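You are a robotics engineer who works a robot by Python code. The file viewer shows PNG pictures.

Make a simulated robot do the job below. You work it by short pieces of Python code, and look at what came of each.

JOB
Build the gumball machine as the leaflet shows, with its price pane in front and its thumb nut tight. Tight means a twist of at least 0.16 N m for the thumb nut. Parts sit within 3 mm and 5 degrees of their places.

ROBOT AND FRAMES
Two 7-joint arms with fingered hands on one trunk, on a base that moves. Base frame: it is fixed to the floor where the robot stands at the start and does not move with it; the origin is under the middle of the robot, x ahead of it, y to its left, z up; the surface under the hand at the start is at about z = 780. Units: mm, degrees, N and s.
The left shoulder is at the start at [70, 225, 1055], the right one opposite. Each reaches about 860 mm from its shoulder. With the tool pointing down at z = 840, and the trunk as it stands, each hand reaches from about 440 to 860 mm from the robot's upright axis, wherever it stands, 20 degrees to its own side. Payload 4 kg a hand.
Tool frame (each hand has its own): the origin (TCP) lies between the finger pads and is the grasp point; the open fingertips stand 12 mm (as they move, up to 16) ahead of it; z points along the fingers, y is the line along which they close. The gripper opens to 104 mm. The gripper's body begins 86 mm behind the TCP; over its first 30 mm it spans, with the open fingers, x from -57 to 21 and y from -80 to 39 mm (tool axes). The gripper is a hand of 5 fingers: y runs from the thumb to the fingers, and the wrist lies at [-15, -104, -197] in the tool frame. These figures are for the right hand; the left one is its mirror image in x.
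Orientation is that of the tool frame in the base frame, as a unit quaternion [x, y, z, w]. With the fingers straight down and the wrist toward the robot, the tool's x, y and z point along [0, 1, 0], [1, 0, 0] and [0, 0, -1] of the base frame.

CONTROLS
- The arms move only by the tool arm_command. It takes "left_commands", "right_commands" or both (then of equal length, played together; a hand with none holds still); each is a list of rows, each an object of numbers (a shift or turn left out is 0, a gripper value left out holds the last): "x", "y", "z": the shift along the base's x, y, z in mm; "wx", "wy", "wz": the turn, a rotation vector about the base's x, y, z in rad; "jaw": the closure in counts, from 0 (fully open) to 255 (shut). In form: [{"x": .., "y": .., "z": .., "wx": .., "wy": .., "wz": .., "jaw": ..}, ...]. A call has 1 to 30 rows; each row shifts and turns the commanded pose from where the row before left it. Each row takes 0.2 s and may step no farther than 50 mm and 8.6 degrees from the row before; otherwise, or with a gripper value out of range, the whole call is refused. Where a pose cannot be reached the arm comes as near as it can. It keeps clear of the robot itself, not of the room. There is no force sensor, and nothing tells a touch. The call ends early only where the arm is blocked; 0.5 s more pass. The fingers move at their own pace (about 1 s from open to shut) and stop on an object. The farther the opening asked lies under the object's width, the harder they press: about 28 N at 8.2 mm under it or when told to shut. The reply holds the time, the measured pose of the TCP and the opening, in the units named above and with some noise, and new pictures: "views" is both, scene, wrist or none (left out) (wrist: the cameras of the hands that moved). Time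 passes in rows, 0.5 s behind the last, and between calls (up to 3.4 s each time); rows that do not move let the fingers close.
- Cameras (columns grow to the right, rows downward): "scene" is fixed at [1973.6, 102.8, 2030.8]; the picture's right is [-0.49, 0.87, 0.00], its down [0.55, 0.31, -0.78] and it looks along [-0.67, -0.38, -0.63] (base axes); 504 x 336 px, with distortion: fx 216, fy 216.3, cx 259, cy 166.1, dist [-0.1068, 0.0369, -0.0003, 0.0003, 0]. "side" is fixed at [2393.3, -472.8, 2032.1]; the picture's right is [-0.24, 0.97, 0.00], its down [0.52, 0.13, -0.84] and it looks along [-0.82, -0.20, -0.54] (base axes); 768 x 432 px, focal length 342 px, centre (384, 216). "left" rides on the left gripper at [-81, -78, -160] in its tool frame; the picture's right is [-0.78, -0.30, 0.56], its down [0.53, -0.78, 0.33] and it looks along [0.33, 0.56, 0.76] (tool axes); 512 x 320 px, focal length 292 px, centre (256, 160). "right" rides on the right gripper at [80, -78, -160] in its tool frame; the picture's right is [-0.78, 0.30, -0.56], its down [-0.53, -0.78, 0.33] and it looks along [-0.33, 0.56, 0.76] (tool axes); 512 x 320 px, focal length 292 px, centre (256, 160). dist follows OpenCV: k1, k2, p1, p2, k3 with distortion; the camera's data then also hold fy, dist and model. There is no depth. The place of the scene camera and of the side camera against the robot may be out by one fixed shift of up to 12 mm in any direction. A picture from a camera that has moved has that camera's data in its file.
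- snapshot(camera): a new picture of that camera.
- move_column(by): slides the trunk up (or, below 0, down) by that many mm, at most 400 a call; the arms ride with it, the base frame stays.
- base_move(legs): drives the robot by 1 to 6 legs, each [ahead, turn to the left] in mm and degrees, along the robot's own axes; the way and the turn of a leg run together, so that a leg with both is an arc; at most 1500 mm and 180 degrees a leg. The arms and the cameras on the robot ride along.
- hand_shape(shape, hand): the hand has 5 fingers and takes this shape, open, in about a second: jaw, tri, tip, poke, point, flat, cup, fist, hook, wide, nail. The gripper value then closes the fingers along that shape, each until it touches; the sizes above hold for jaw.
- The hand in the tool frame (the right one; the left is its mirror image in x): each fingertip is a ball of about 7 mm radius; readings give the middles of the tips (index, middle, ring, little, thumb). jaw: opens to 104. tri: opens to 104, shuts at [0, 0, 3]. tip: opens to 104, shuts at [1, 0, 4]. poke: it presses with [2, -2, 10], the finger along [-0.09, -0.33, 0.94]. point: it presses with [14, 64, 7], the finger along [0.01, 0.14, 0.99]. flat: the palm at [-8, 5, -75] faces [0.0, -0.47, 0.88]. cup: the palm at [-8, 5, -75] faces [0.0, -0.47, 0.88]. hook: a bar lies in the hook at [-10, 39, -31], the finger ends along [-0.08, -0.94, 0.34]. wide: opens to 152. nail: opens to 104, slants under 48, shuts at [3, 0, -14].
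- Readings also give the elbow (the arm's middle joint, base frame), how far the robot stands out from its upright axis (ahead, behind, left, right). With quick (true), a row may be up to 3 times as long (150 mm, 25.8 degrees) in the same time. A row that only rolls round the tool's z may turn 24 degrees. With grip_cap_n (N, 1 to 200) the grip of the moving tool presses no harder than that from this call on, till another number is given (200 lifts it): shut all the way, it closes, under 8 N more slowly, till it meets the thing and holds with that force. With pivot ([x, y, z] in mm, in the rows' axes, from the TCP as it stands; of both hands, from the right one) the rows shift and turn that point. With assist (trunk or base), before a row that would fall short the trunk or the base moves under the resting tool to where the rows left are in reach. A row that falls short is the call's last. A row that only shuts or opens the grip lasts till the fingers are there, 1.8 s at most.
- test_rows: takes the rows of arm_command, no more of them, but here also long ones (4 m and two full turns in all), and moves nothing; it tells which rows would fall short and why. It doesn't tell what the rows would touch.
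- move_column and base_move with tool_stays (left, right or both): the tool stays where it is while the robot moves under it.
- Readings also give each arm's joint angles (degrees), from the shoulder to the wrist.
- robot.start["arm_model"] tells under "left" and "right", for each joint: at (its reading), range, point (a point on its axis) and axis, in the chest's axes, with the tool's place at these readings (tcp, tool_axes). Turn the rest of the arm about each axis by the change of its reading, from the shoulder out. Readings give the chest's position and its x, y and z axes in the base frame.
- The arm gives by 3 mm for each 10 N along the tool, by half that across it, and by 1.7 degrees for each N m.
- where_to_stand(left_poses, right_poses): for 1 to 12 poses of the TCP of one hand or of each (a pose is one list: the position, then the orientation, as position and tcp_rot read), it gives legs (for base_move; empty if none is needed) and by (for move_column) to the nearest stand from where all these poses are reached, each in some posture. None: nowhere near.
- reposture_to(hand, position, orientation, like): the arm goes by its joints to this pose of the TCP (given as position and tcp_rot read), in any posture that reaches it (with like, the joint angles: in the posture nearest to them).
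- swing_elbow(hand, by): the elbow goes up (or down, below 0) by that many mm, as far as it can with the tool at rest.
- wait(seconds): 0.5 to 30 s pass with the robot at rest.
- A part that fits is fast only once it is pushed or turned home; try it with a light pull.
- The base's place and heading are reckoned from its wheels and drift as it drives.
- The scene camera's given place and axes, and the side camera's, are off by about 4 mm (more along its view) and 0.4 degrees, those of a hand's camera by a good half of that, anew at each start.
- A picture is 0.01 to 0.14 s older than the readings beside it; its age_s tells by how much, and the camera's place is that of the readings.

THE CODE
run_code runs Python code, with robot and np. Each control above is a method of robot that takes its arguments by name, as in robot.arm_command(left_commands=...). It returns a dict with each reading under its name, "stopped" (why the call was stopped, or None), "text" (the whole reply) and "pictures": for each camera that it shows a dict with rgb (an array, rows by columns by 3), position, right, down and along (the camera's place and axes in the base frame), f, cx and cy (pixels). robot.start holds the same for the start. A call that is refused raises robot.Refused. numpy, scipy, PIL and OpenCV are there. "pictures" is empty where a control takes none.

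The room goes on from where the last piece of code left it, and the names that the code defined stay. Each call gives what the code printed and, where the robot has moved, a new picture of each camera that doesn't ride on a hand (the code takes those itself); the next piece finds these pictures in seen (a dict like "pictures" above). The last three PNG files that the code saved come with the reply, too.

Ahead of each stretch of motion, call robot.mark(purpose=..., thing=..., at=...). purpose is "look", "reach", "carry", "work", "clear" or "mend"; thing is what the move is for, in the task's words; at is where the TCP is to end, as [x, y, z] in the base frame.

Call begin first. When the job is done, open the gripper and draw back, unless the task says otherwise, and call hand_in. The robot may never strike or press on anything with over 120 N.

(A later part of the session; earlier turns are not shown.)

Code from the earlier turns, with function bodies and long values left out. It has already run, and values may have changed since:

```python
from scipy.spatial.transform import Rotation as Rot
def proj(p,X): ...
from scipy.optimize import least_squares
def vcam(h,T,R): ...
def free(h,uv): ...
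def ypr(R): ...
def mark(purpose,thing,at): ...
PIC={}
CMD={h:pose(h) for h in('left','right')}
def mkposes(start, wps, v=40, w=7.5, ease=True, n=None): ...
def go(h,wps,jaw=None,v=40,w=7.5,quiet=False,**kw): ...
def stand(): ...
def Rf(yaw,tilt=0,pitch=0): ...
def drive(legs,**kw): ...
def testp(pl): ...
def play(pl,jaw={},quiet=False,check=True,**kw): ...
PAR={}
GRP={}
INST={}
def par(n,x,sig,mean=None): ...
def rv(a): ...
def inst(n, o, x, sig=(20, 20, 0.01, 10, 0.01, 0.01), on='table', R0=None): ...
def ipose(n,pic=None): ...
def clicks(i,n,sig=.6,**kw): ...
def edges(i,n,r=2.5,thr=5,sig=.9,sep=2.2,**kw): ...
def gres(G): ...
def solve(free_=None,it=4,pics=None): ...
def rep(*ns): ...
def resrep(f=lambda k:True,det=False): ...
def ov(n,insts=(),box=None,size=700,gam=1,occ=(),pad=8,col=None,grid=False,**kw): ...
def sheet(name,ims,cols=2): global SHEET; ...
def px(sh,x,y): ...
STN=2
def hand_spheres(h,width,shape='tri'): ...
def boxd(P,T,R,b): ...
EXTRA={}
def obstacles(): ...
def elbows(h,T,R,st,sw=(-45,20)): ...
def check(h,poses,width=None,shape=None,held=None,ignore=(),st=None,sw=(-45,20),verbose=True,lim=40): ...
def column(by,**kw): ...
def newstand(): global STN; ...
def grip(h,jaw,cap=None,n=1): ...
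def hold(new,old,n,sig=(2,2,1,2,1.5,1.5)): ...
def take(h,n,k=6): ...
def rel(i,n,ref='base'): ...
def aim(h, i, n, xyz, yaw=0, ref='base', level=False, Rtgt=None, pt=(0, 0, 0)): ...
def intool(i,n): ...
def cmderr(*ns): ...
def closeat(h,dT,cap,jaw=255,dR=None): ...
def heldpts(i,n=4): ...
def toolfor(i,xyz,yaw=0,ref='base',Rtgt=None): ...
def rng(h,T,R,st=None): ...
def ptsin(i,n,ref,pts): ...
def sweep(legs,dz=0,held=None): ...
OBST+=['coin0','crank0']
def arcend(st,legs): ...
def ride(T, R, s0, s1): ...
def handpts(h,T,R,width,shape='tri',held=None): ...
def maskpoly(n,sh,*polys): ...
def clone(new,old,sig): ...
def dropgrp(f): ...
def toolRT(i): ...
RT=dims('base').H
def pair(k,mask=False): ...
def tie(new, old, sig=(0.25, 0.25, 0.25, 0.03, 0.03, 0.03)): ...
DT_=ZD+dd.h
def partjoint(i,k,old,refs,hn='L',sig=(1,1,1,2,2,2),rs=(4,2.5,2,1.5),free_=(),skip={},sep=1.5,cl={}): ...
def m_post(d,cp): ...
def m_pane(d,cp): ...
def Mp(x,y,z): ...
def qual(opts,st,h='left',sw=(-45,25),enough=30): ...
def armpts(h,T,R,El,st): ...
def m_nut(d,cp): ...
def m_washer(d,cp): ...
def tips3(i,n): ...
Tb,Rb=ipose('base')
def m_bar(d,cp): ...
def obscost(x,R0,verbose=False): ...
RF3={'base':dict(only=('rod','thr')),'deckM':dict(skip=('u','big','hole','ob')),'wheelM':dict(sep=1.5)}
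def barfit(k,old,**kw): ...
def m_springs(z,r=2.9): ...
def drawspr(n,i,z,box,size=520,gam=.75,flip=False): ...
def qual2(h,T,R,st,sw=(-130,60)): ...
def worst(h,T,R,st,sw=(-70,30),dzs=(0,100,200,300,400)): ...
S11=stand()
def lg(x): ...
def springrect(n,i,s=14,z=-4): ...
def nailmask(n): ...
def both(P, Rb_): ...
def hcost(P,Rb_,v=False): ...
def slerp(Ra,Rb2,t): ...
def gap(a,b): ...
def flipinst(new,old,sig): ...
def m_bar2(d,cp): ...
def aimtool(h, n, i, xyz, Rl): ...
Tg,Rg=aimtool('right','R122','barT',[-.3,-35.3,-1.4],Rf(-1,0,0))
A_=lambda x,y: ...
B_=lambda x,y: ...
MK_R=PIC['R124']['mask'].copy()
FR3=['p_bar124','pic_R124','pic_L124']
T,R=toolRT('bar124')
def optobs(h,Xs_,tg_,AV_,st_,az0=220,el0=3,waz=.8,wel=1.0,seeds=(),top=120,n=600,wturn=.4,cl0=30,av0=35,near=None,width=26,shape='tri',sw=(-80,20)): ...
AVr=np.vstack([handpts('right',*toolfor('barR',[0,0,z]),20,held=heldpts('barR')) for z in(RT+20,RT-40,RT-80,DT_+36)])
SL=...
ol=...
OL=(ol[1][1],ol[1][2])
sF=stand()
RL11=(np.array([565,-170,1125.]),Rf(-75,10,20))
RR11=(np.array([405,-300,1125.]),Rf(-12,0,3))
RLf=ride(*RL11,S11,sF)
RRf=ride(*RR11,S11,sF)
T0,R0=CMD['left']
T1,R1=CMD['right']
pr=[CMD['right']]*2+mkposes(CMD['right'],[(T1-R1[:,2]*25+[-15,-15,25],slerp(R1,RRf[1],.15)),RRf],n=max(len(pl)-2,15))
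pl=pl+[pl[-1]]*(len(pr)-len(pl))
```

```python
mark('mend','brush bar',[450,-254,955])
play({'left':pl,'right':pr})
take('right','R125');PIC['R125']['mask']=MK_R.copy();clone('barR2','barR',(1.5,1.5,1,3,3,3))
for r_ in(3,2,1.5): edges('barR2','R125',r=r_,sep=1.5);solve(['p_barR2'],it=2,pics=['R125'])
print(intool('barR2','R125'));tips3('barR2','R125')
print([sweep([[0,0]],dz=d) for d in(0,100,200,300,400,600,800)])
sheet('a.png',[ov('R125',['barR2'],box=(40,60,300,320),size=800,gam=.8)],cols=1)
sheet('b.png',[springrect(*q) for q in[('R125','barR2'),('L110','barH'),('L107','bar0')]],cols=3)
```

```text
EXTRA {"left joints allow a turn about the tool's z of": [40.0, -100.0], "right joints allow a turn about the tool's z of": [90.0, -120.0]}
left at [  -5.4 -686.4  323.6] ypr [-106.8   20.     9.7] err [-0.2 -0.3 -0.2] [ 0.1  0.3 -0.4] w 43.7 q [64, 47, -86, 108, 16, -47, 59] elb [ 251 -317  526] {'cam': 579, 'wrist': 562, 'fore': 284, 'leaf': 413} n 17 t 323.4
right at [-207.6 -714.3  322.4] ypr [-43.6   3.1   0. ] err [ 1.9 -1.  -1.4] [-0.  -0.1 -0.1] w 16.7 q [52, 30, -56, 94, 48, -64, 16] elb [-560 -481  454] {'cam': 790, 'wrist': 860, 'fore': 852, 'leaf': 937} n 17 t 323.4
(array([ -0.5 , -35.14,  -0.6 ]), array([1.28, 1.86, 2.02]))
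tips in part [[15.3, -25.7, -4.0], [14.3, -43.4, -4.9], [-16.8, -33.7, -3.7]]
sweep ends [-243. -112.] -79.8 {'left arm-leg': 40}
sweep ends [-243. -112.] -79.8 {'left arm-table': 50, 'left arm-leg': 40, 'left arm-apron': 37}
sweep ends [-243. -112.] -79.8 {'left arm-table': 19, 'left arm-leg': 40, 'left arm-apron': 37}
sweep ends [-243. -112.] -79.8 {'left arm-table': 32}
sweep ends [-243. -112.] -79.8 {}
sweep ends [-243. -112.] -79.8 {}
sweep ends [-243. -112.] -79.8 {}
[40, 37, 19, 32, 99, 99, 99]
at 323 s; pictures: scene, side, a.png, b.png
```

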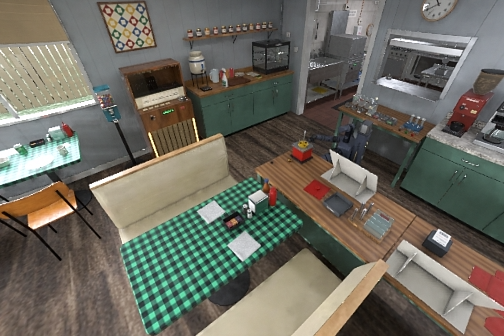

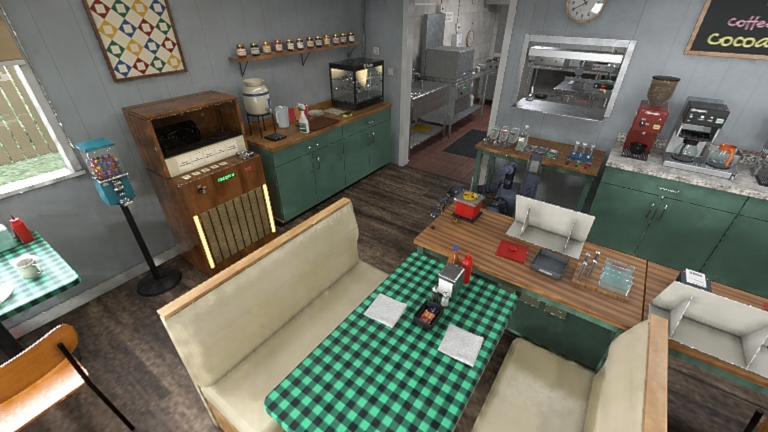

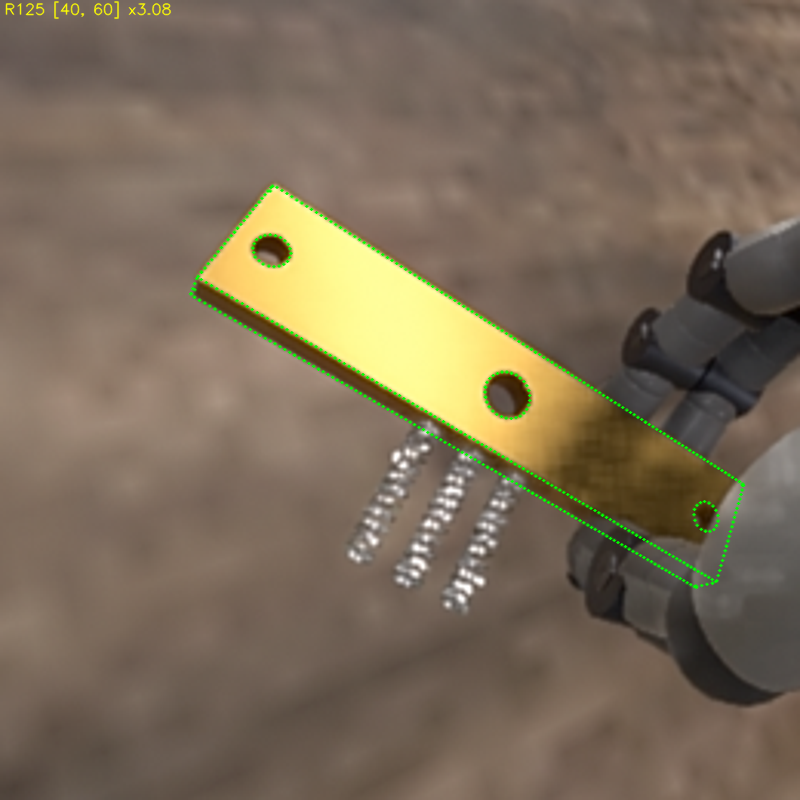

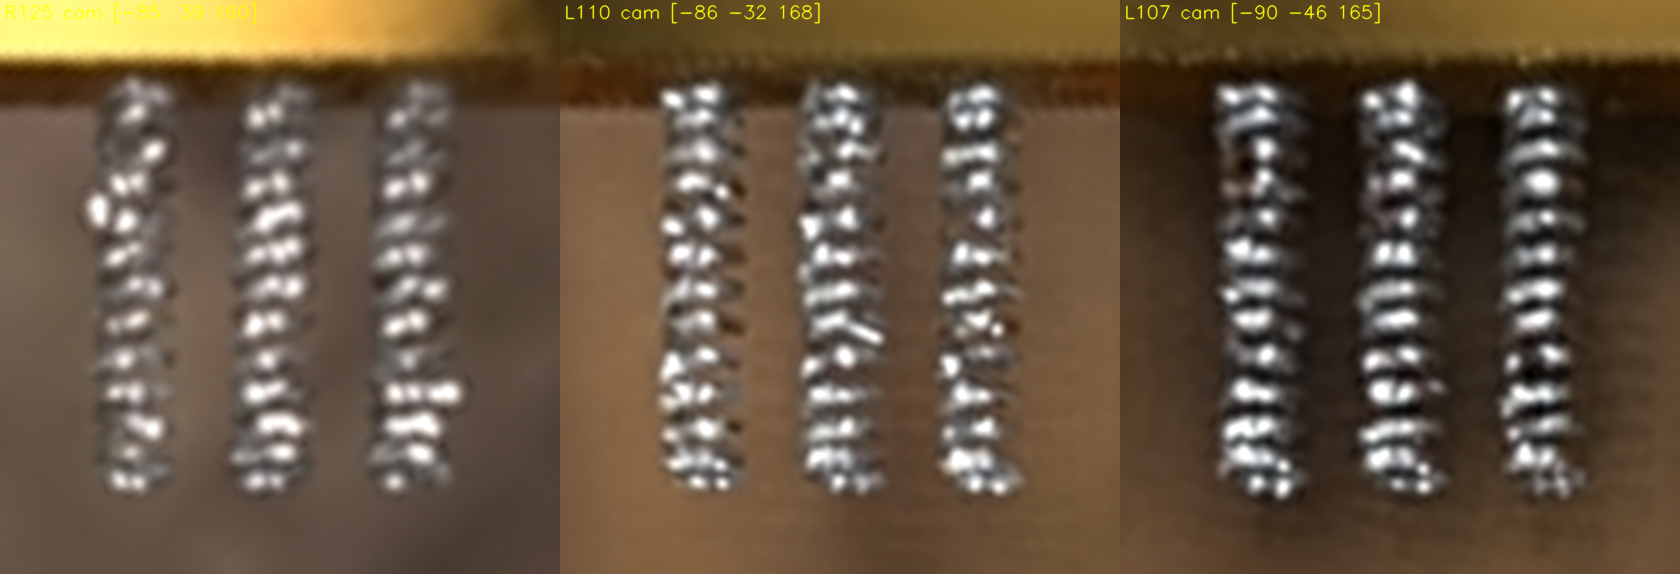

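```python
EXTRA['rear']=[(np.zeros(3),np.eye(3),(-1600,-800,-750,450,0,1000))]
s0=stand();goal=np.array([72,187,-48.])
def lg(x): return [[0,x[0]],[x[1],0],[0,x[2]]]
r_=least_squares(lambda x:np.array(arcend(s0,lg(x))[:3])-goal,[-55,-430,87]);legs=np.round(lg(r_.x),0).tolist();print(legs)
HR={'right':heldpts('barR2')}
print([sweep([[0,-35]],dz=d,held=HR) for d in(0,200,400)])
drive([[0,-35]])
c_=[sweep([[0,0]],dz=d,held=HR) for d in(100,200,300,400,600,800)];print(c_);assert min(c_)>30
column(400);column(400)
take('right','R126');PIC['R126']['mask']=MK_R.copy();clone('barR3','barR2',(1.5,1.5,1,3,3,3))
for r_ in(4,3,2,1.5): edges('barR3','R126',r=r_,sep=1.5);solve(['p_barR3'],it=2,pics=['R126'])
print(intool('barR3','R126'));tips3('barR3','R126')
sheet('a.png',[ov('R126',['barR3'],box=(40,60,300,320),size=700,gam=.8)],cols=1)
```

```text
[[0.0, -57.0], [-434.0, 0.0], [0.0, 88.0]]
sweep ends [-243. -112.] -114.8 {'left arm-leg': 44, 'right arm-rear': 33}
sweep ends [-243. -112.] -114.8 {'left arm-table': 23, 'left arm-leg': 44, 'left arm-apron': 41, 'right arm-rear': 33}
sweep ends [-243. -112.] -114.8 {'right arm-rear': 33}
[33, 23, 33]
left [-373.37 -720.    323.5 ] ypr [-141.49   20.      9.81] w 43.7 q [64.3, 46.8, -85.5, 107.4, 15.8, -47.2, 58.5] elb [  48.63 -561.9   527.6 ]
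right [-558.19 -625.87  323.3 ] ypr [-78.45   3.22   0.06] w 16.7 q [52.0, 30.1, -56.1, 94.3, 47.8, -63.9, 15.5] elb [-711.41 -234.9   457.1 ]
t 325.4 chest [-242.97 -112.19  628.  ] head -115.0 stopped None
sweep ends [-243. -112.] -115.0 {'right arm-rear': 37}
sweep ends [-243. -112.] -115.0 {'right arm-rear': 37}
sweep ends [-243. -112.] -115.0 {'right arm-rear': 37}
sweep ends [-243. -112.] -115.0 {'right arm-rear': 37}
sweep ends [-243. -112.] -115.0 {'right arm-rear': 53}
sweep ends [-243. -112.] -115.0 {}
[37, 37, 37, 37, 53, 99]
left err [-1.6  1.1 -1.4] right err [ 0.2 -2.3  0.6] chest [-243.8 -113.2 1028.4] None
left err [-0.1 -0.2 -1.4] right err [ 0.7 -0.1 -1.5] chest [-243.1 -112.8 1428.7] None
(array([ -0.36, -34.83,   0.01]), array([ 0.38, -0.45,  2.72]))
tips in part [[14.2, -25.9, -4.2], [14.6, -43.2, -4.9], [-18.1, -34.4, -3.1]]
at 336 s; pictures: scene, side, a.png
```

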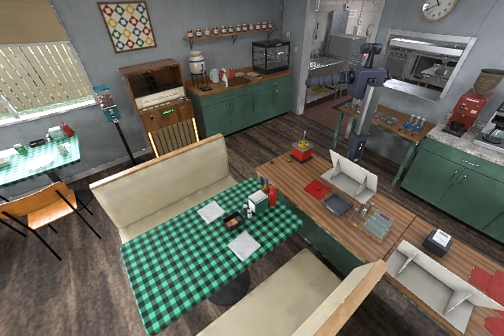

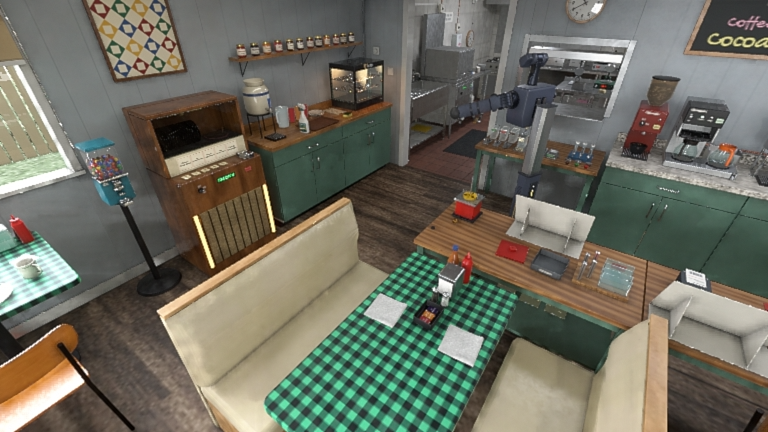

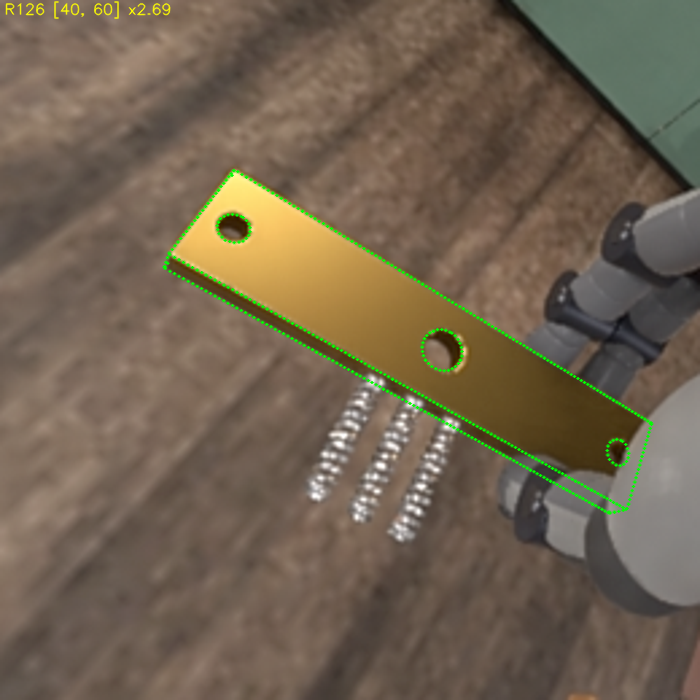

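```python
s0=stand()
def lg(x): return [[-120,x[0]],[x[1],0],[0,x[2]]]
r_=least_squares(lambda x:np.array(arcend(s0,lg(x))[:3])-goal,[-25,-310,90]);legs=np.round(lg(r_.x),0).tolist();print(legs)
assert sweep(legs,held=HR)>25
drive(legs);newstand()
pair(127);PIC['R127']['mask']=MK_R.copy();clone('barR4','barR3',(1.5,1.5,1,3,3,3))
for r_ in(4,3,2,1.5): edges('barR4','R127',r=r_,sep=1.5);solve(['p_barR4'],it=2,pics=['R127'])
print(intool('barR4','R127'));tips3('barR4','R127')
sheet('a.png',[ov('L127',['deckM','base','wheelM'],box=(0,0,512,320),size=1024,occ=['deckM','bodyM','wheelM']),ov('R127',['deckM','base','wheelM','barR4'],box=(0,0,512,320),size=1024,occ=['deckM','bodyM','wheelM'])],cols=1)
```

```text
[[-120.0, -25.0], [-318.0, 0.0], [0.0, 92.0]]
sweep ends [ 73. 186.] -48.0 {'left hand-base': 46, 'right held-base': 38}
left [ 576.65 -167.8  1124.1 ] ypr [-74.83  19.94   9.61] w 43.7 q [64.0, 46.8, -85.1, 107.4, 15.8, -47.1, 58.3] elb [ 597.16  278.48 1322.2 ]
right [ 418.89 -300.03 1123.  ] ypr [-11.8    3.03   0.07] w 16.7 q [51.8, 30.0, -55.9, 94.3, 47.6, -64.1, 15.5] elb [  -3.2  -287.32 1253.1 ]
t 344.0 chest [  72.31  193.15 1427.9 ] head -48.0 stopped None
(array([ -0.52, -34.59,  -1.28]), array([1.07, 0.33, 5.3 ]))
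tips in part [[14.0, -25.3, -4.9], [14.6, -42.6, -6.4], [-18.2, -34.2, -4.6]]
at 344 s; pictures: scene, side, a.png
```

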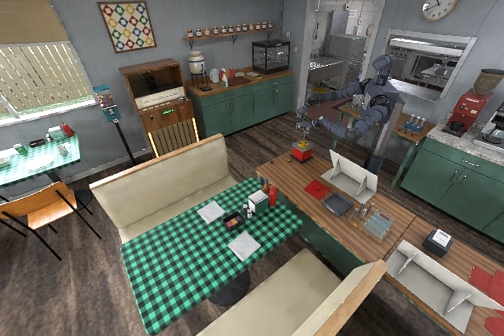

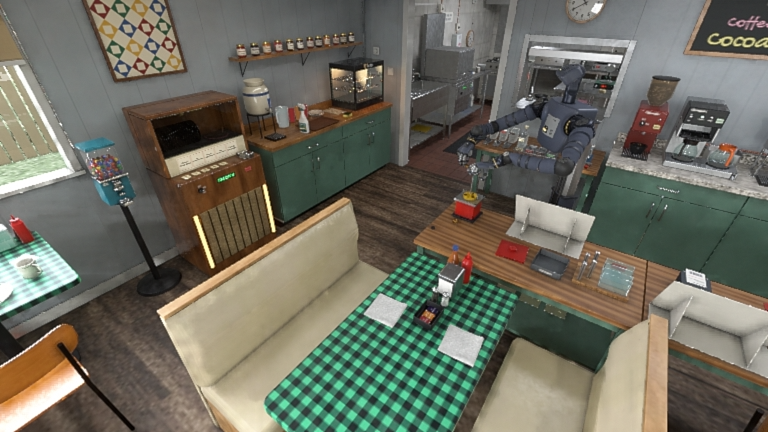

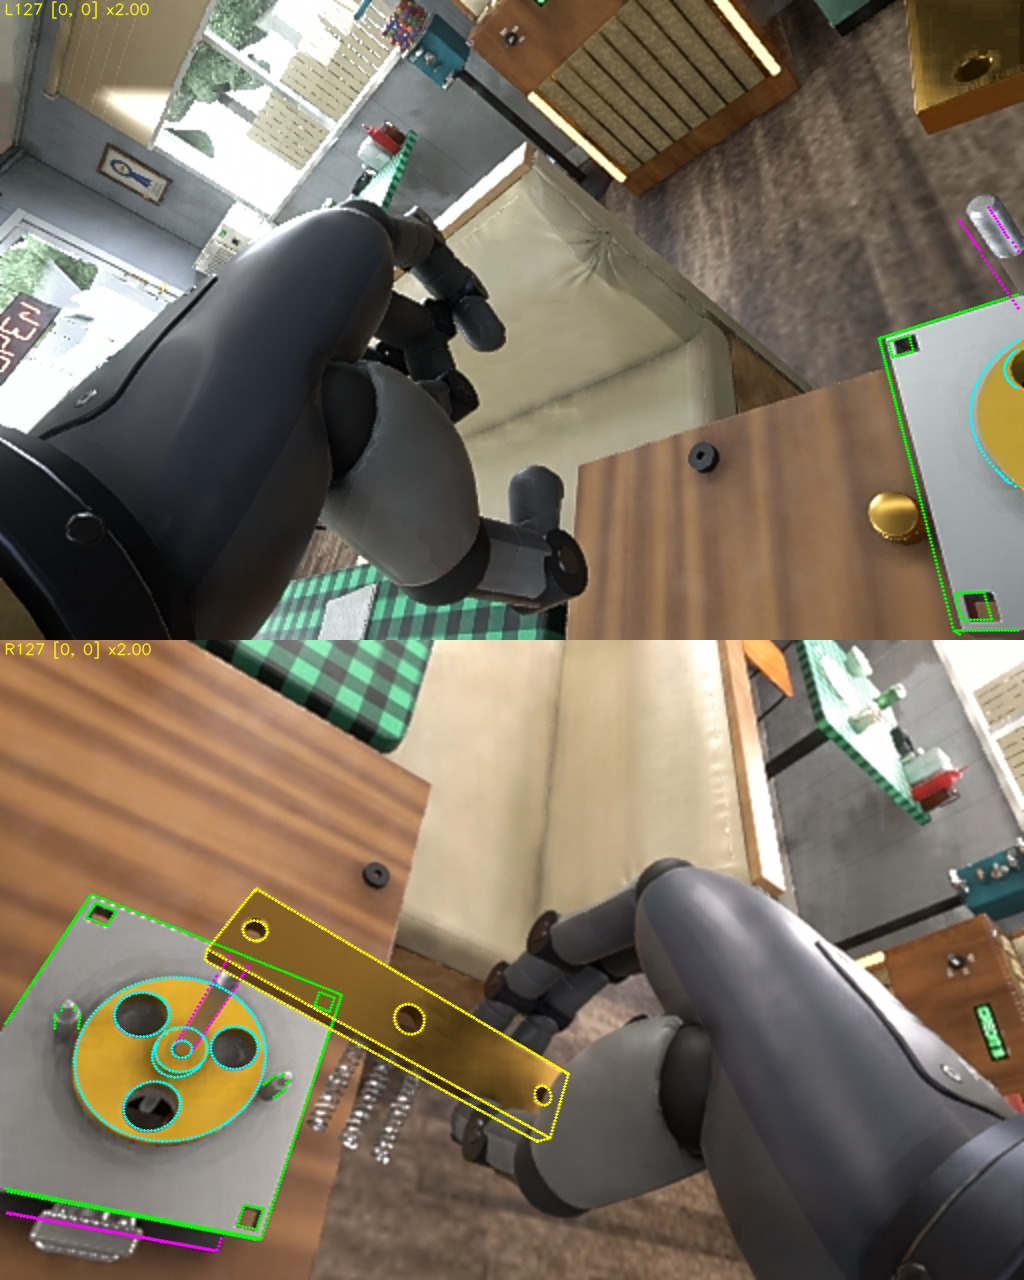

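```python
inst('barX','bar',PAR['p_barR4']['x'].copy(),(1,1,1,2,2,2),on='@R127',R0=INST['barR4']['R0'])
for r_ in(5,4,2.5,2):
    for n in('L127','R127'):
        edges('wheelM',n,r=r_,occ=['base','barX'],sep=2,only=('top','p','hub'));edges('deckM',n,r=r_,occ=['base','wheelM','barX'],skip=('u','ob','big','hole'))
        if r_<4.5: edges('base',n,r=r_,only=('rod','thr'),occ=['wheelM','deckM','barX'])
    solve(['st_%d'%STN,'pic_L127','pic_R127'],it=2)
rep('st_%d'%STN,'pic_L127','pic_R127');resrep(lambda k:k[1] in('L127','R127'))
sheet('a.png',[ov('L127',['deckM','base','wheelM'],box=(400,80,512,320),size=800,occ=['deckM','bodyM','wheelM']),ov('R127',['deckM','base','wheelM'],box=(0,110,190,310),size=800,occ=['deckM','bodyM','wheelM','barX'])],cols=2)
Tp,Rp=toolfor('barR4',[0,0,RT+8+10]);print(Tp,ypr(Rp))
OLs=(OL[0],OL[1]);pr=mkposes(CMD['right'],[(Tp+[-8,-10,12],slerp(CMD['right'][1],Rp,.8)),(Tp,Rp)],v=12,w=4);pl=mkposes(CMD['left'],[OLs],n=len(pr));print(len(pr))
check('left',pl,width=44,shape='nail');check('right',pr,width=17,held=heldpts('barR4'));print([round(gap(handpts('left',*a,44,'nail'),handpts('right',*b,18,held=heldpts('barR4')))) for a,b in zip(pl,pr)],testp({'left':pl,'right':pr}))
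print([round(gap(handpts('left',*OLs,44,'nail'),handpts('right',Tp-[0,0,d],Rp,18,held=heldpts('barR4')))) for d in range(0,150,15)])
```

```text
st_13 [ 5.05 -2.83  0.6 ] +- [0.52 0.53 0.08]
pic_L127 [ 0.78  0.12  1.62 -0.06 -0.03 -0.07] +- [0.52 0.53 0.34 0.08 0.05 0.08]
pic_R127 [-0.75 -0.12  0.03 -0.04  0.03  0.1 ] +- [0.52 0.53 0.3  0.06 0.08 0.08]
('barR4', 'R127', 'e') 298 med|r| 0.19 ; ('wheelM', 'L127', 'e') 79 med|r| 0.43 ; ('deckM', 'L127', 'e') 225 med|r| 0.18 ; ('wheelM', 'R127', 'e') 320 med|r| 0.20 ; ('deckM', 'R127', 'e') 220 med|r| 0.15 ; ('base', 'L127', 'e') 29 med|r| 0.58 ; ('base', 'R127', 'e') 40 med|r| 0.20 ; 
[ 447.73 -253.52 1090.06] [-1.09  0.33  5.3 ]
7
check 7 {'arm-leaf': (30, 6, '')}
check 7 {'held-base': (18, 5, ''), 'hand-base': (20, 6, 16)}
[114, 97, 81, 65, 53, 43, 37] True
[37, 38, 36, 34, 37, 40, 42, 45, 50, 53]
at 344 s; pictures: scene, side, a.png
```

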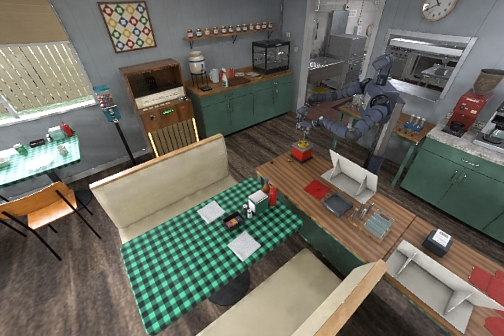

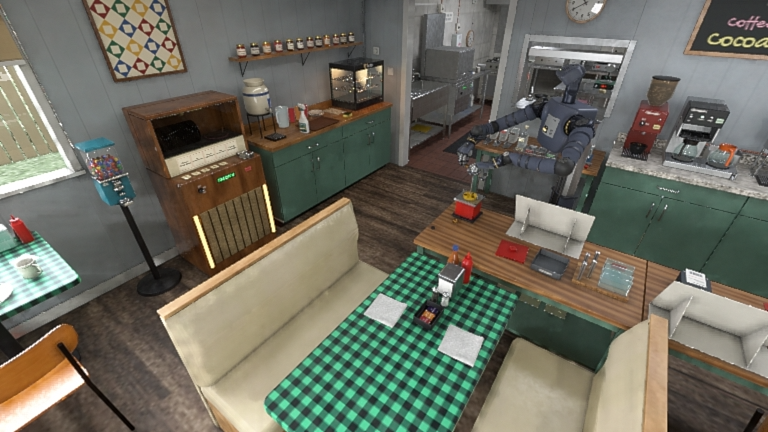

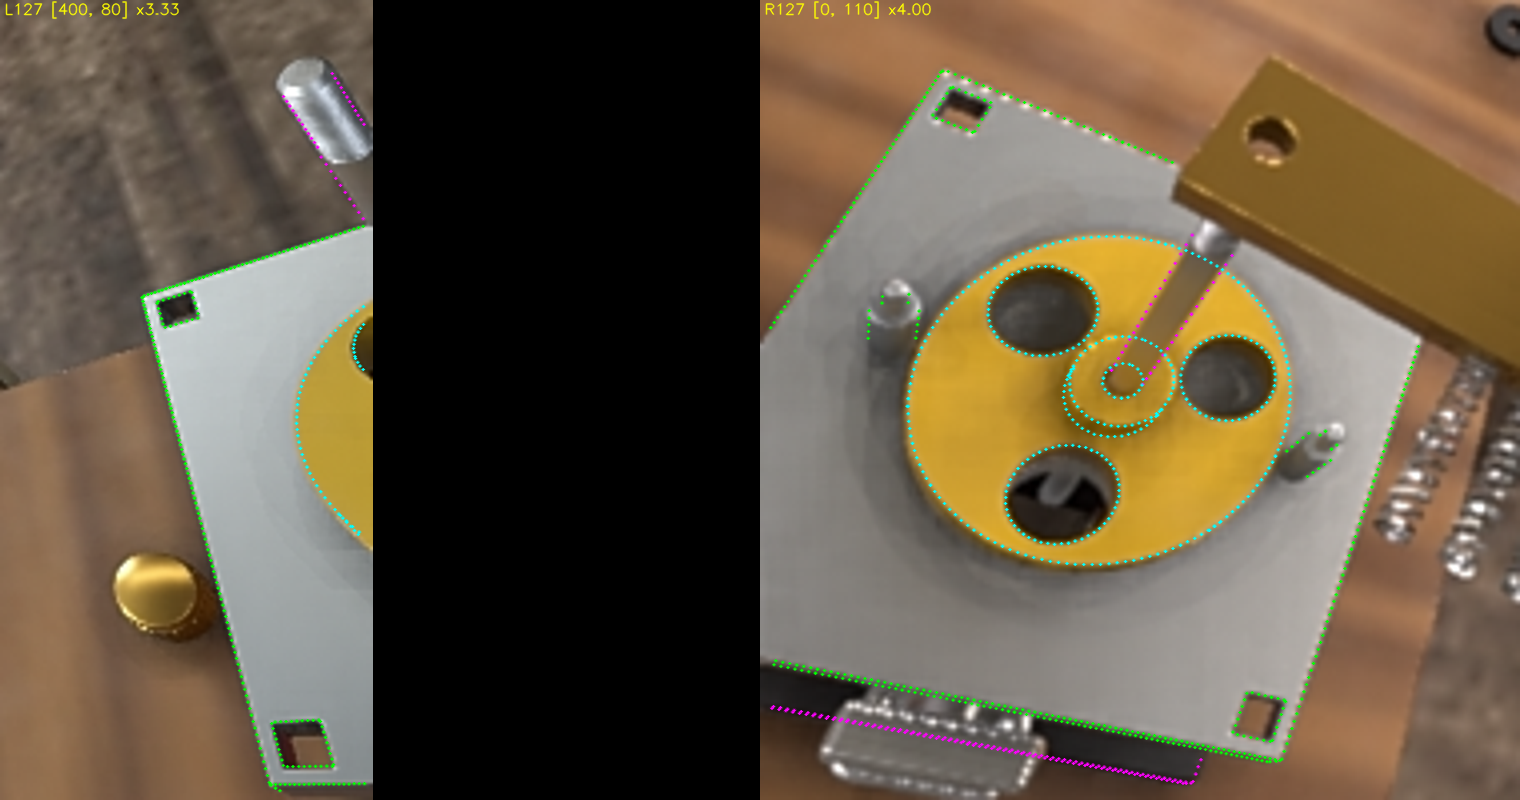

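```python
mark('carry','brush bar',toolfor('barR4',[0,0,DT_+36])[0])
Tp,Rp=toolfor('barR4',[0,0,RT+8+9]);Rp=slerp(Rp,toolfor('barR3',[0,0,0])[1],.4)
pr=mkposes(CMD['right'],[(Tp+[-8,-10,12],slerp(CMD['right'][1],Rp,.8)),(Tp,Rp)],n=8);pl=mkposes(CMD['left'],[OLs],n=8)
play({'left':pl,'right':pr})
def barfitR(k,old,tieit=True,sig=(1.2,1.2,1,2.5,1.5,1.5),**kw):
    pair(k)
    if tieit: tie('L%d'%k,'L%d'%(k-1))
    PIC['R%d'%k]['mask']=MK_R.copy();i='bar%d'%k
    partjoint(i,k,old,RF3,hn='R',sig=sig,**kw);print(intool(i,'R%d'%k));tips3(i,'R%d'%k);print('holes (bottom) rel base',ptsin(i,'R%d'%k,'base',[(0,0,-8),(0,-52,-8),(0,52,-8)]).tolist(),'RT',round(RT,1))
barfitR(128,'barR4',False,sig=(1.5,1.5,1.5,3,3,3),rs=(6,4,2.5,2,1.5))
sheet('a.png',[ov('L128',['bar128','base','wheelM','deckM'],box=(192,0,512,320),size=800,gam=.8,occ=['deckM','bodyM','wheelM','bar128']),ov('R128',['bar128','base','wheelM','deckM'],box=(40,60,300,320),size=800,gam=.8,occ=['deckM','bodyM','wheelM','bar128'])],cols=2)
```

```text
EXTRA {"left joints allow a turn about the tool's z of": [180.0, -130.0], "right joints allow a turn about the tool's z of": [150.0, -80.0]}
left at [ 547.7 -222.1 1001.9] ypr [-78.5  32.    6.7] err [ 0.1 -0.8 -2.7] [ 0.1 -0.   0.2] w 43.7 q [40, 33, -73, 85, -25, -26, 76] elb [ 532  259 1211] {'cam': 103, 'wrist': 72, 'fore': 136, 'leaf': 49} n 8 t 346.0
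right at [ 448.4 -254.3 1089.4] ypr [-1.5 -0.1  4. ] err [ 0.7 -0.8  0.3] [-0.2  0.1 -0.1] w 16.3 q [52, 23, -59, 86, 56, -62, 4] elb [  35 -272 1245] {'cam': 169, 'wrist': 89, 'fore': 177, 'leaf': 388} n 8 t 346.0
('bar128', 'L128', 'e') 67 med|r| 0.31 ; ('base', 'L128', 'e') 252 med|r| 0.43 ; ('deckM', 'L128', 'e') 252 med|r| 0.29 ; ('wheelM', 'L128', 'e') 414 med|r| 0.26 ; ('bar128', 'R128', 'e') 285 med|r| 0.18 ; ('base', 'R128', 'e') 18 med|r| 0.29 ; ('deckM', 'R128', 'e') 185 med|r| 0.11 ; ('wheelM', 'R128', 'e') 258 med|r| 0.19 ; 
pic_L128 [ 1.08 -0.86 -0.38 -0.15  0.07  0.06] +- [0.04 0.13 0.13 0.05 0.03 0.05]
pic_R128 [ 0.34 -0.05  0.56 -0.12  0.24 -0.04] +- [0.18 0.2  0.26 0.07 0.06 0.06]
p_bar128 [34.71  0.69  2.76 -0.7  -0.19 -0.24] +- [0.12 0.24 0.52 0.28 0.29 0.57]
rel base [  0.39  -0.21 309.42] ypr [ 0.19  0.37 -1.66]
R128 seen-cmd [ 0.55 -0.47  0.9 ] [-0.37  0.33 -0.22] reads [ 0.7 -0.8  0.3] [-0.3 -0.   0.3]
(array([ -0.46, -34.82,  -0.6 ]), array([0.39, 0.07, 5.54]))
tips in part [[14.9, -26.0, -4.1], [14.5, -43.0, -5.8], [-18.2, -34.2, -3.9]]
holes (bottom) rel base [[0.33, -0.45, 301.42], [0.52, -52.42, 302.93], [0.15, 51.53, 299.92]] RT 293.2
at 346 s; pictures: scene, side, a.png
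```

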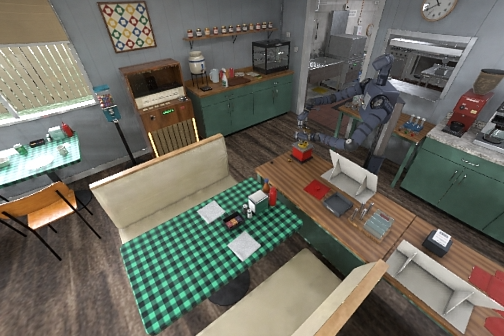

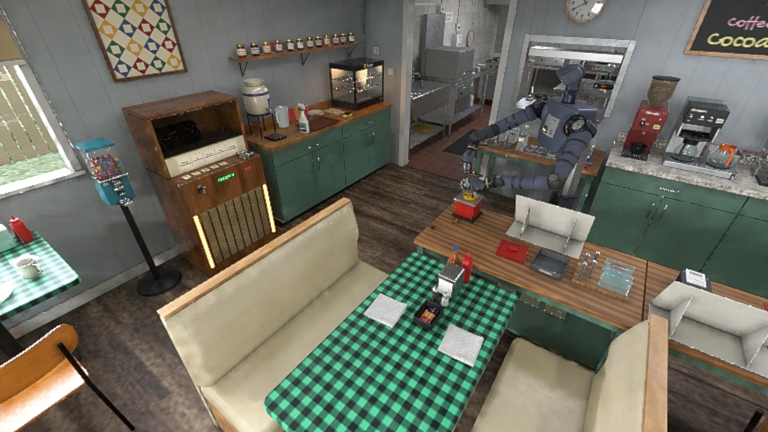

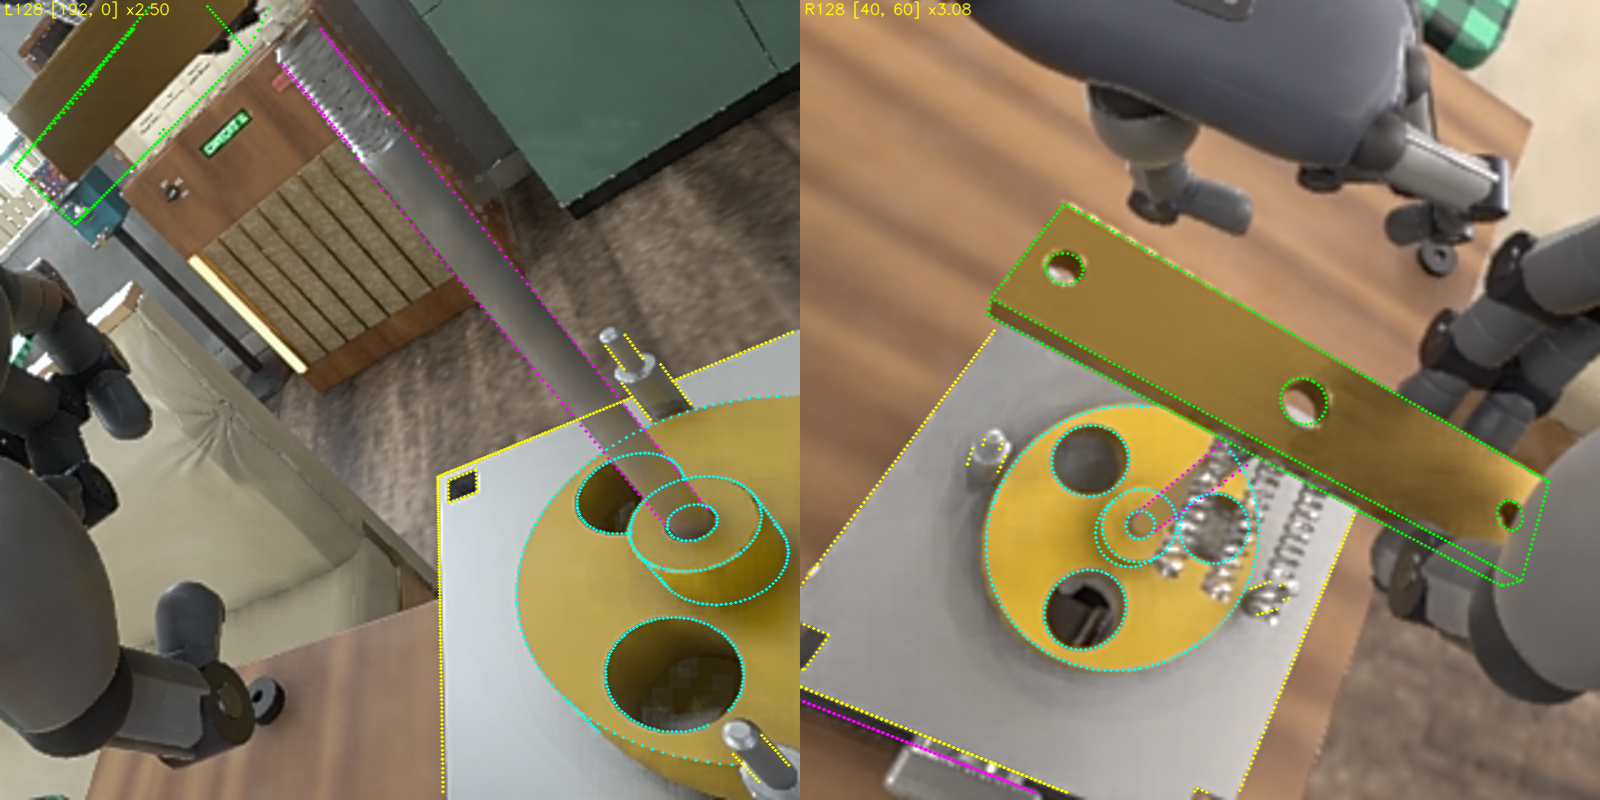

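```python
A_=lambda x,y:px('a',x,y)
clicks('bar128','L128',bBL=A_(76,180),tBL=A_(9,118));dropgrp(lambda k:k==('bar128','L128','e'));par('p_bar128',PAR['p_bar128']['x'].copy(),(2,2,2,4,4,4))
def refit(i,k,rs=(3,2,1.5),refs=None,hn='R',free_=()):
    refs=refs or RF3;nl,nr='L%d'%k,'R%d'%k;FR=['p_'+i,'pic_'+nl,'pic_'+nr,*free_];solve(FR,it=6)
    for r_ in rs:
        for n in(nl,nr):
            edges(i,n,r=r_,occ=list(refs),sep=1.5)
            for j,kw in refs.items(): edges(j,n,r=max(r_,2),occ=[i]+[q for q in OBST if q!=j],**kw)
        solve(FR,it=2)
    resrep(lambda q:q[1] in(nl,nr));n=hn+str(k);p,a=rel(i,n);print('rel base',p.round(2),'ypr',a.round(2),'in tool',*[x.round(2) for x in intool(i,n)]);cmderr(n)
GRP[('bar128','L128','c')]['sig']=.15
for _ in range(3):
    # plain least squares first, so that the far-off clicks pull the fit
    x=PAR['p_bar128']['x'];f=lambda y:(x.__setitem__(slice(None),y),np.r_[gres(GRP[('bar128','L128','c')])*3,gres(GRP[('bar128','R128','e')])*.7])[1];y=least_squares(f,x.copy()).x;x[:]=y
par('p_bar128',x.copy(),(2,2,2,4,4,4));GRP[('bar128','L128','c')]['sig']=.8
refit('bar128',128);print(ptsin('bar128','R128','base',[(0,0,-8),(0,-52,-8),(0,52,-8)]).tolist())
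sheet('a.png',[ov('L128',['bar128','base'],box=(192,0,362,110),size=800,gam=.8),ov('R128',['bar128'],box=(90,110,300,270),size=800,gam=.8)],cols=2)
```

```text
('base', 'L128', 'e') 249 med|r| 0.36 ; ('deckM', 'L128', 'e') 251 med|r| 0.27 ; ('wheelM', 'L128', 'e') 413 med|r| 0.29 ; ('bar128', 'R128', 'e') 285 med|r| 0.28 ; ('base', 'R128', 'e') 20 med|r| 0.63 ; ('deckM', 'R128', 'e') 185 med|r| 0.12 ; ('wheelM', 'R128', 'e') 259 med|r| 0.21 ; ('bar128', 'L128', 'c') 4 med|r| 0.88 ; ('bar128', 'L128', 'e') 57 med|r| 0.31 ; 
rel base [ -0.94  -1.09 310.55] ypr [1.58 2.03 1.2 ] in tool [ -0.75 -34.38  -0.21] [-0.91  2.02  2.85]
R128 seen-cmd [-0.28 -0.86  0.72] [-0.25  0.04 -0.17] reads [ 0.7 -0.8  0.3] [-0.3 -0.   0.3]
[[-1.22, -0.93, 302.55], [0.17, -52.9, 301.47], [-2.62, 51.04, 303.64]]
at 346 s; pictures: a.png
```

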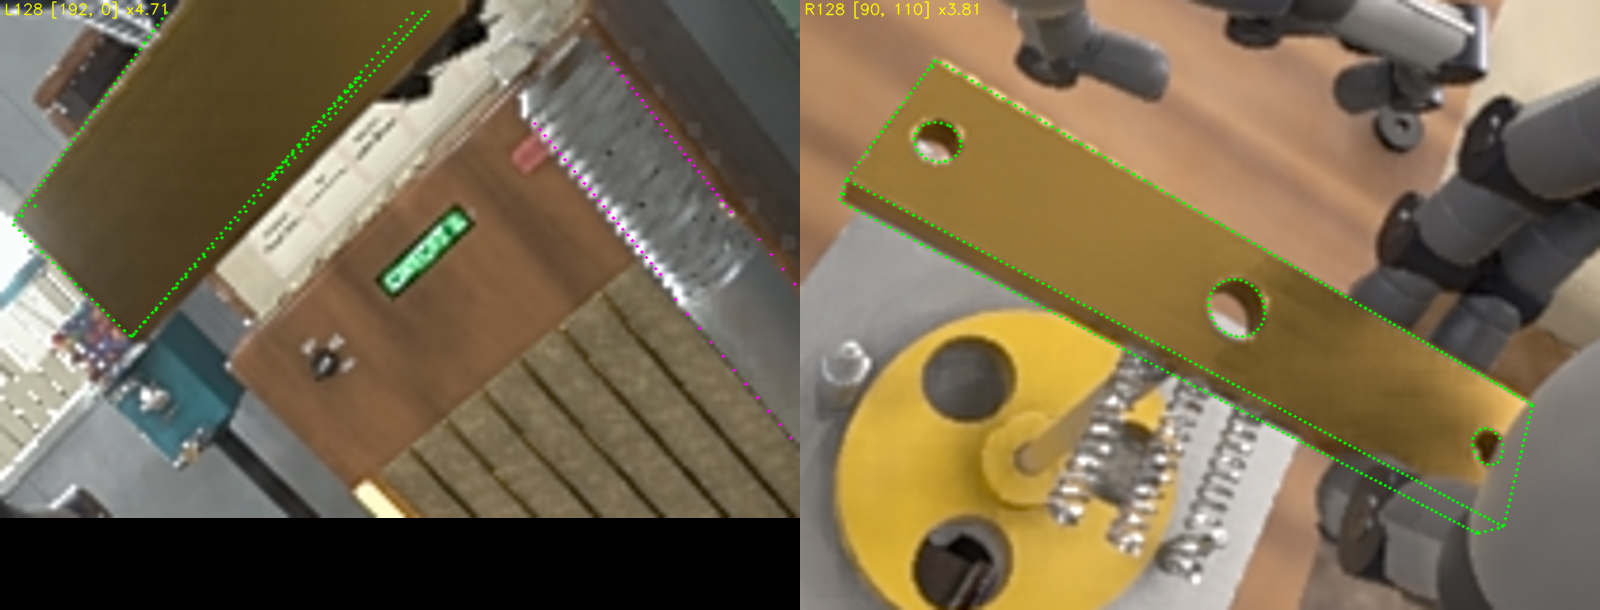

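```python
Tn,Rn=aim('right','bar128','R128',[-.4,-.1,RT+1.5],level=True,pt=(0,0,-8),Rtgt=rv([.2,.8,.5]))
go('right',[(Tn,Rn)],v=4.5)
barfitR(129,'bar128')
X=ipose('base')[0]+[0,0,RT]
sheet('a.png',[ov('L129',['bar129','base'],box=(192,0,362,110),size=800,gam=.8),ov('R129',['bar129','base'],box=(175,160,235,220),size=600,gam=.8,only=('ho','thr','ot')),ov('L129',[],box=(192,0,362,110),size=800,gam=.8),ov('R129',[],box=(175,160,235,220),size=600,gam=.8)],cols=2)
```

```text
EXTRA {"right joints allow a turn about the tool's z of": [110.0, -90.0]}
right at [ 448.  -252.2 1082. ] ypr [-2.5  1.4  3.5] err [0.2 0.3 0.2] [ 0.2 -0.2 -0.1] w 16.3 q [51, 23, -59, 87, 53, -60, 6] elb [  29 -269 1238] {'cam': 163, 'wrist': 81, 'fore': 170, 'leaf': 379} n 3 t 347.1
('bar129', 'L129', 'e') 146 med|r| 0.37 ; ('base', 'L129', 'e') 227 med|r| 0.29 ; ('deckM', 'L129', 'e') 250 med|r| 0.30 ; ('wheelM', 'L129', 'e') 418 med|r| 0.22 ; ('bar129', 'R129', 'e') 284 med|r| 0.21 ; ('base', 'R129', 'e') 15 med|r| 0.46 ; ('deckM', 'R129', 'e') 194 med|r| 0.10 ; ('wheelM', 'R129', 'e') 275 med|r| 0.23 ; 
pic_L129 [ 0.9  -0.91 -0.07 -0.14  0.14 -0.01] +- [0.03 0.1  0.1  0.03 0.02 0.03]
pic_R129 [-0.54 -0.59  0.36 -0.16  0.08  0.06] +- [0.15 0.17 0.22 0.06 0.05 0.06]
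p_bar129 [34.46  0.29  1.77  0.06 -1.25 -0.24] +- [0.08 0.12 0.24 0.12 0.23 0.12]
rel base [  0.02   0.72 302.53] ypr [ 0.54 -0.61  0.16]
R129 seen-cmd [ 0.04 -0.13  0.66] [-0.04 -0.13  0.  ] reads [0.2 0.3 0.2] [1.  0.6 0.4]
(array([ -0.76, -34.5 ,  -0.09]), array([-0.78,  0.78,  3.09]))
tips in part [[14.8, -26.2, -3.7], [14.1, -43.2, -4.8], [-18.4, -33.7, -3.6]]
holes (bottom) rel base [[0.1, 0.75, 294.53], [0.6, -51.25, 294.39], [-0.39, 52.74, 294.67]] RT 293.2
at 347 s; pictures: scene, side, a.png
```

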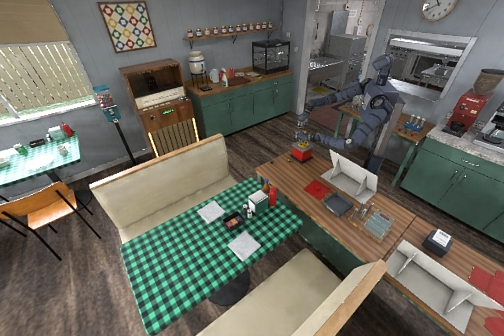

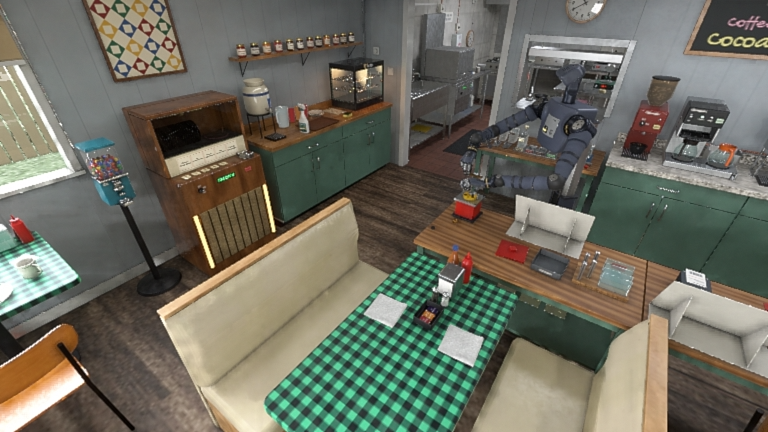

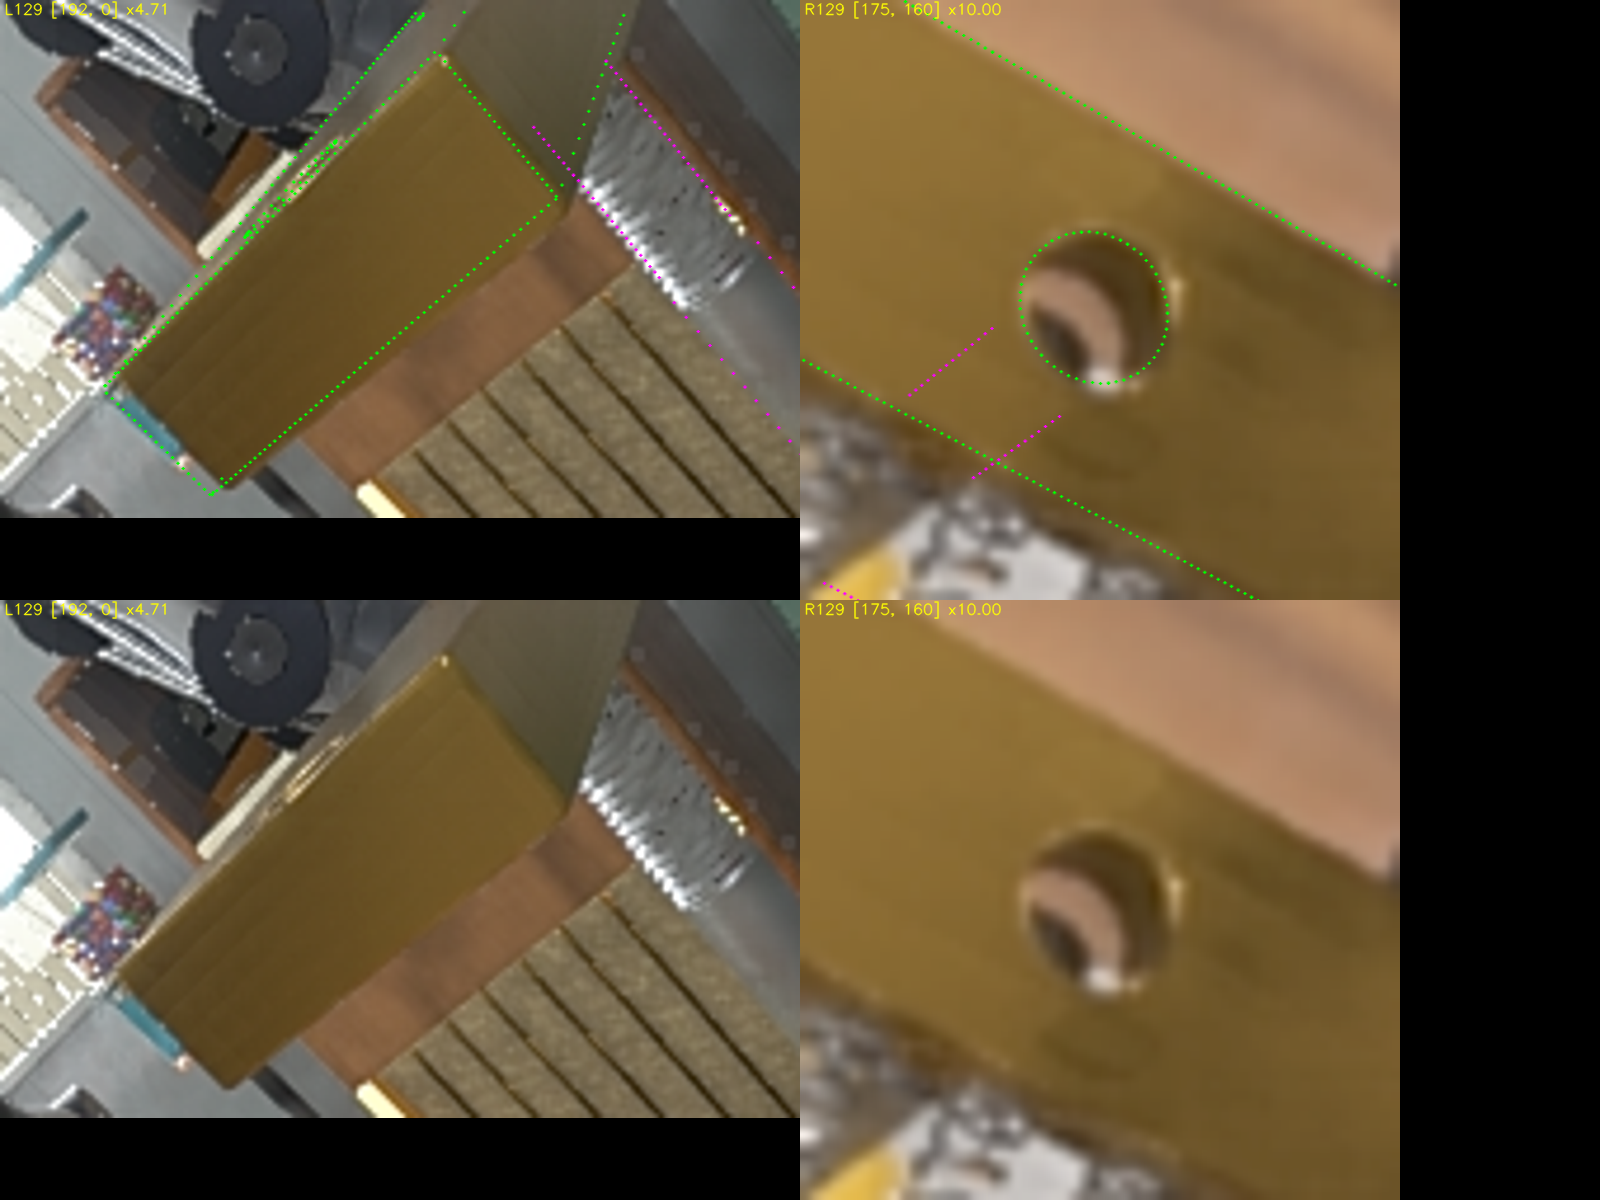

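```python
T0,R0=CMD['right'];d=np.array([-.2,-.5,0])
play({'right':[(T0+d+[0,0,-z],R0) for z in(1.5,3.2,5)]})
barfitR(130,'bar129')
sheet('a.png',[ov('L130',['bar130','base'],box=(192,0,392,160),size=800,gam=.8),ov('R130',[],box=(175,160,235,220),size=600,gam=.8)],cols=2)
```

```text
EXTRA {"right joints allow a turn about the tool's z of": [110.0, -90.0]}
right at [ 447.1 -251.8 1076.4] ypr [-2.5  1.4  3.5] err [-0.6  1.3 -0.4] [ 0.2 -0.2 -0.1] w 16.3 q [50, 24, -59, 86, 53, -60, 5] elb [  28 -268 1237] {'cam': 159, 'wrist': 77, 'fore': 166, 'leaf': 376} n 3 t 348.0
('bar130', 'L130', 'e') 232 med|r| 0.38 ; ('base', 'L130', 'e') 196 med|r| 0.25 ; ('deckM', 'L130', 'e') 251 med|r| 0.37 ; ('wheelM', 'L130', 'e') 420 med|r| 0.24 ; ('bar130', 'R130', 'e') 289 med|r| 0.26 ; ('base', 'R130', 'e') 18 med|r| 0.78 ; ('deckM', 'R130', 'e') 194 med|r| 0.20 ; ('wheelM', 'R130', 'e') 278 med|r| 0.21 ; 
pic_L130 [ 0.8  -0.77  0.14 -0.15  0.15 -0.01] +- [0.03 0.1  0.1  0.03 0.02 0.03]
pic_R130 [-1.19 -2.17  0.71 -0.01 -0.08  0.05] +- [0.14 0.16 0.22 0.06 0.05 0.06]
p_bar130 [34.81  0.86  1.57  1.96 -0.82 -1.1 ] +- [0.08 0.13 0.24 0.11 0.21 0.11]
rel base [ -0.66  -0.46 297.04] ypr [-1.45 -1.44 -0.7 ]
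R130 seen-cmd [-1.03 -1.09 -0.19] [ 0.16 -0.28  0.03] reads [-0.6  1.3 -0.4] [ 0.9  0.8 -1.4]
(array([ -0.11, -34.84,  -0.98]), array([1.22, 0.1 , 4.19]))
tips in part [[15.1, -25.9, -4.6], [15.0, -42.9, -6.0], [-16.9, -33.1, -3.7]]
holes (bottom) rel base [[-0.46, -0.56, 289.04], [-1.79, -52.54, 289.68], [0.87, 51.42, 288.4]] RT 293.2
at 348 s; pictures: scene, side, a.png
```

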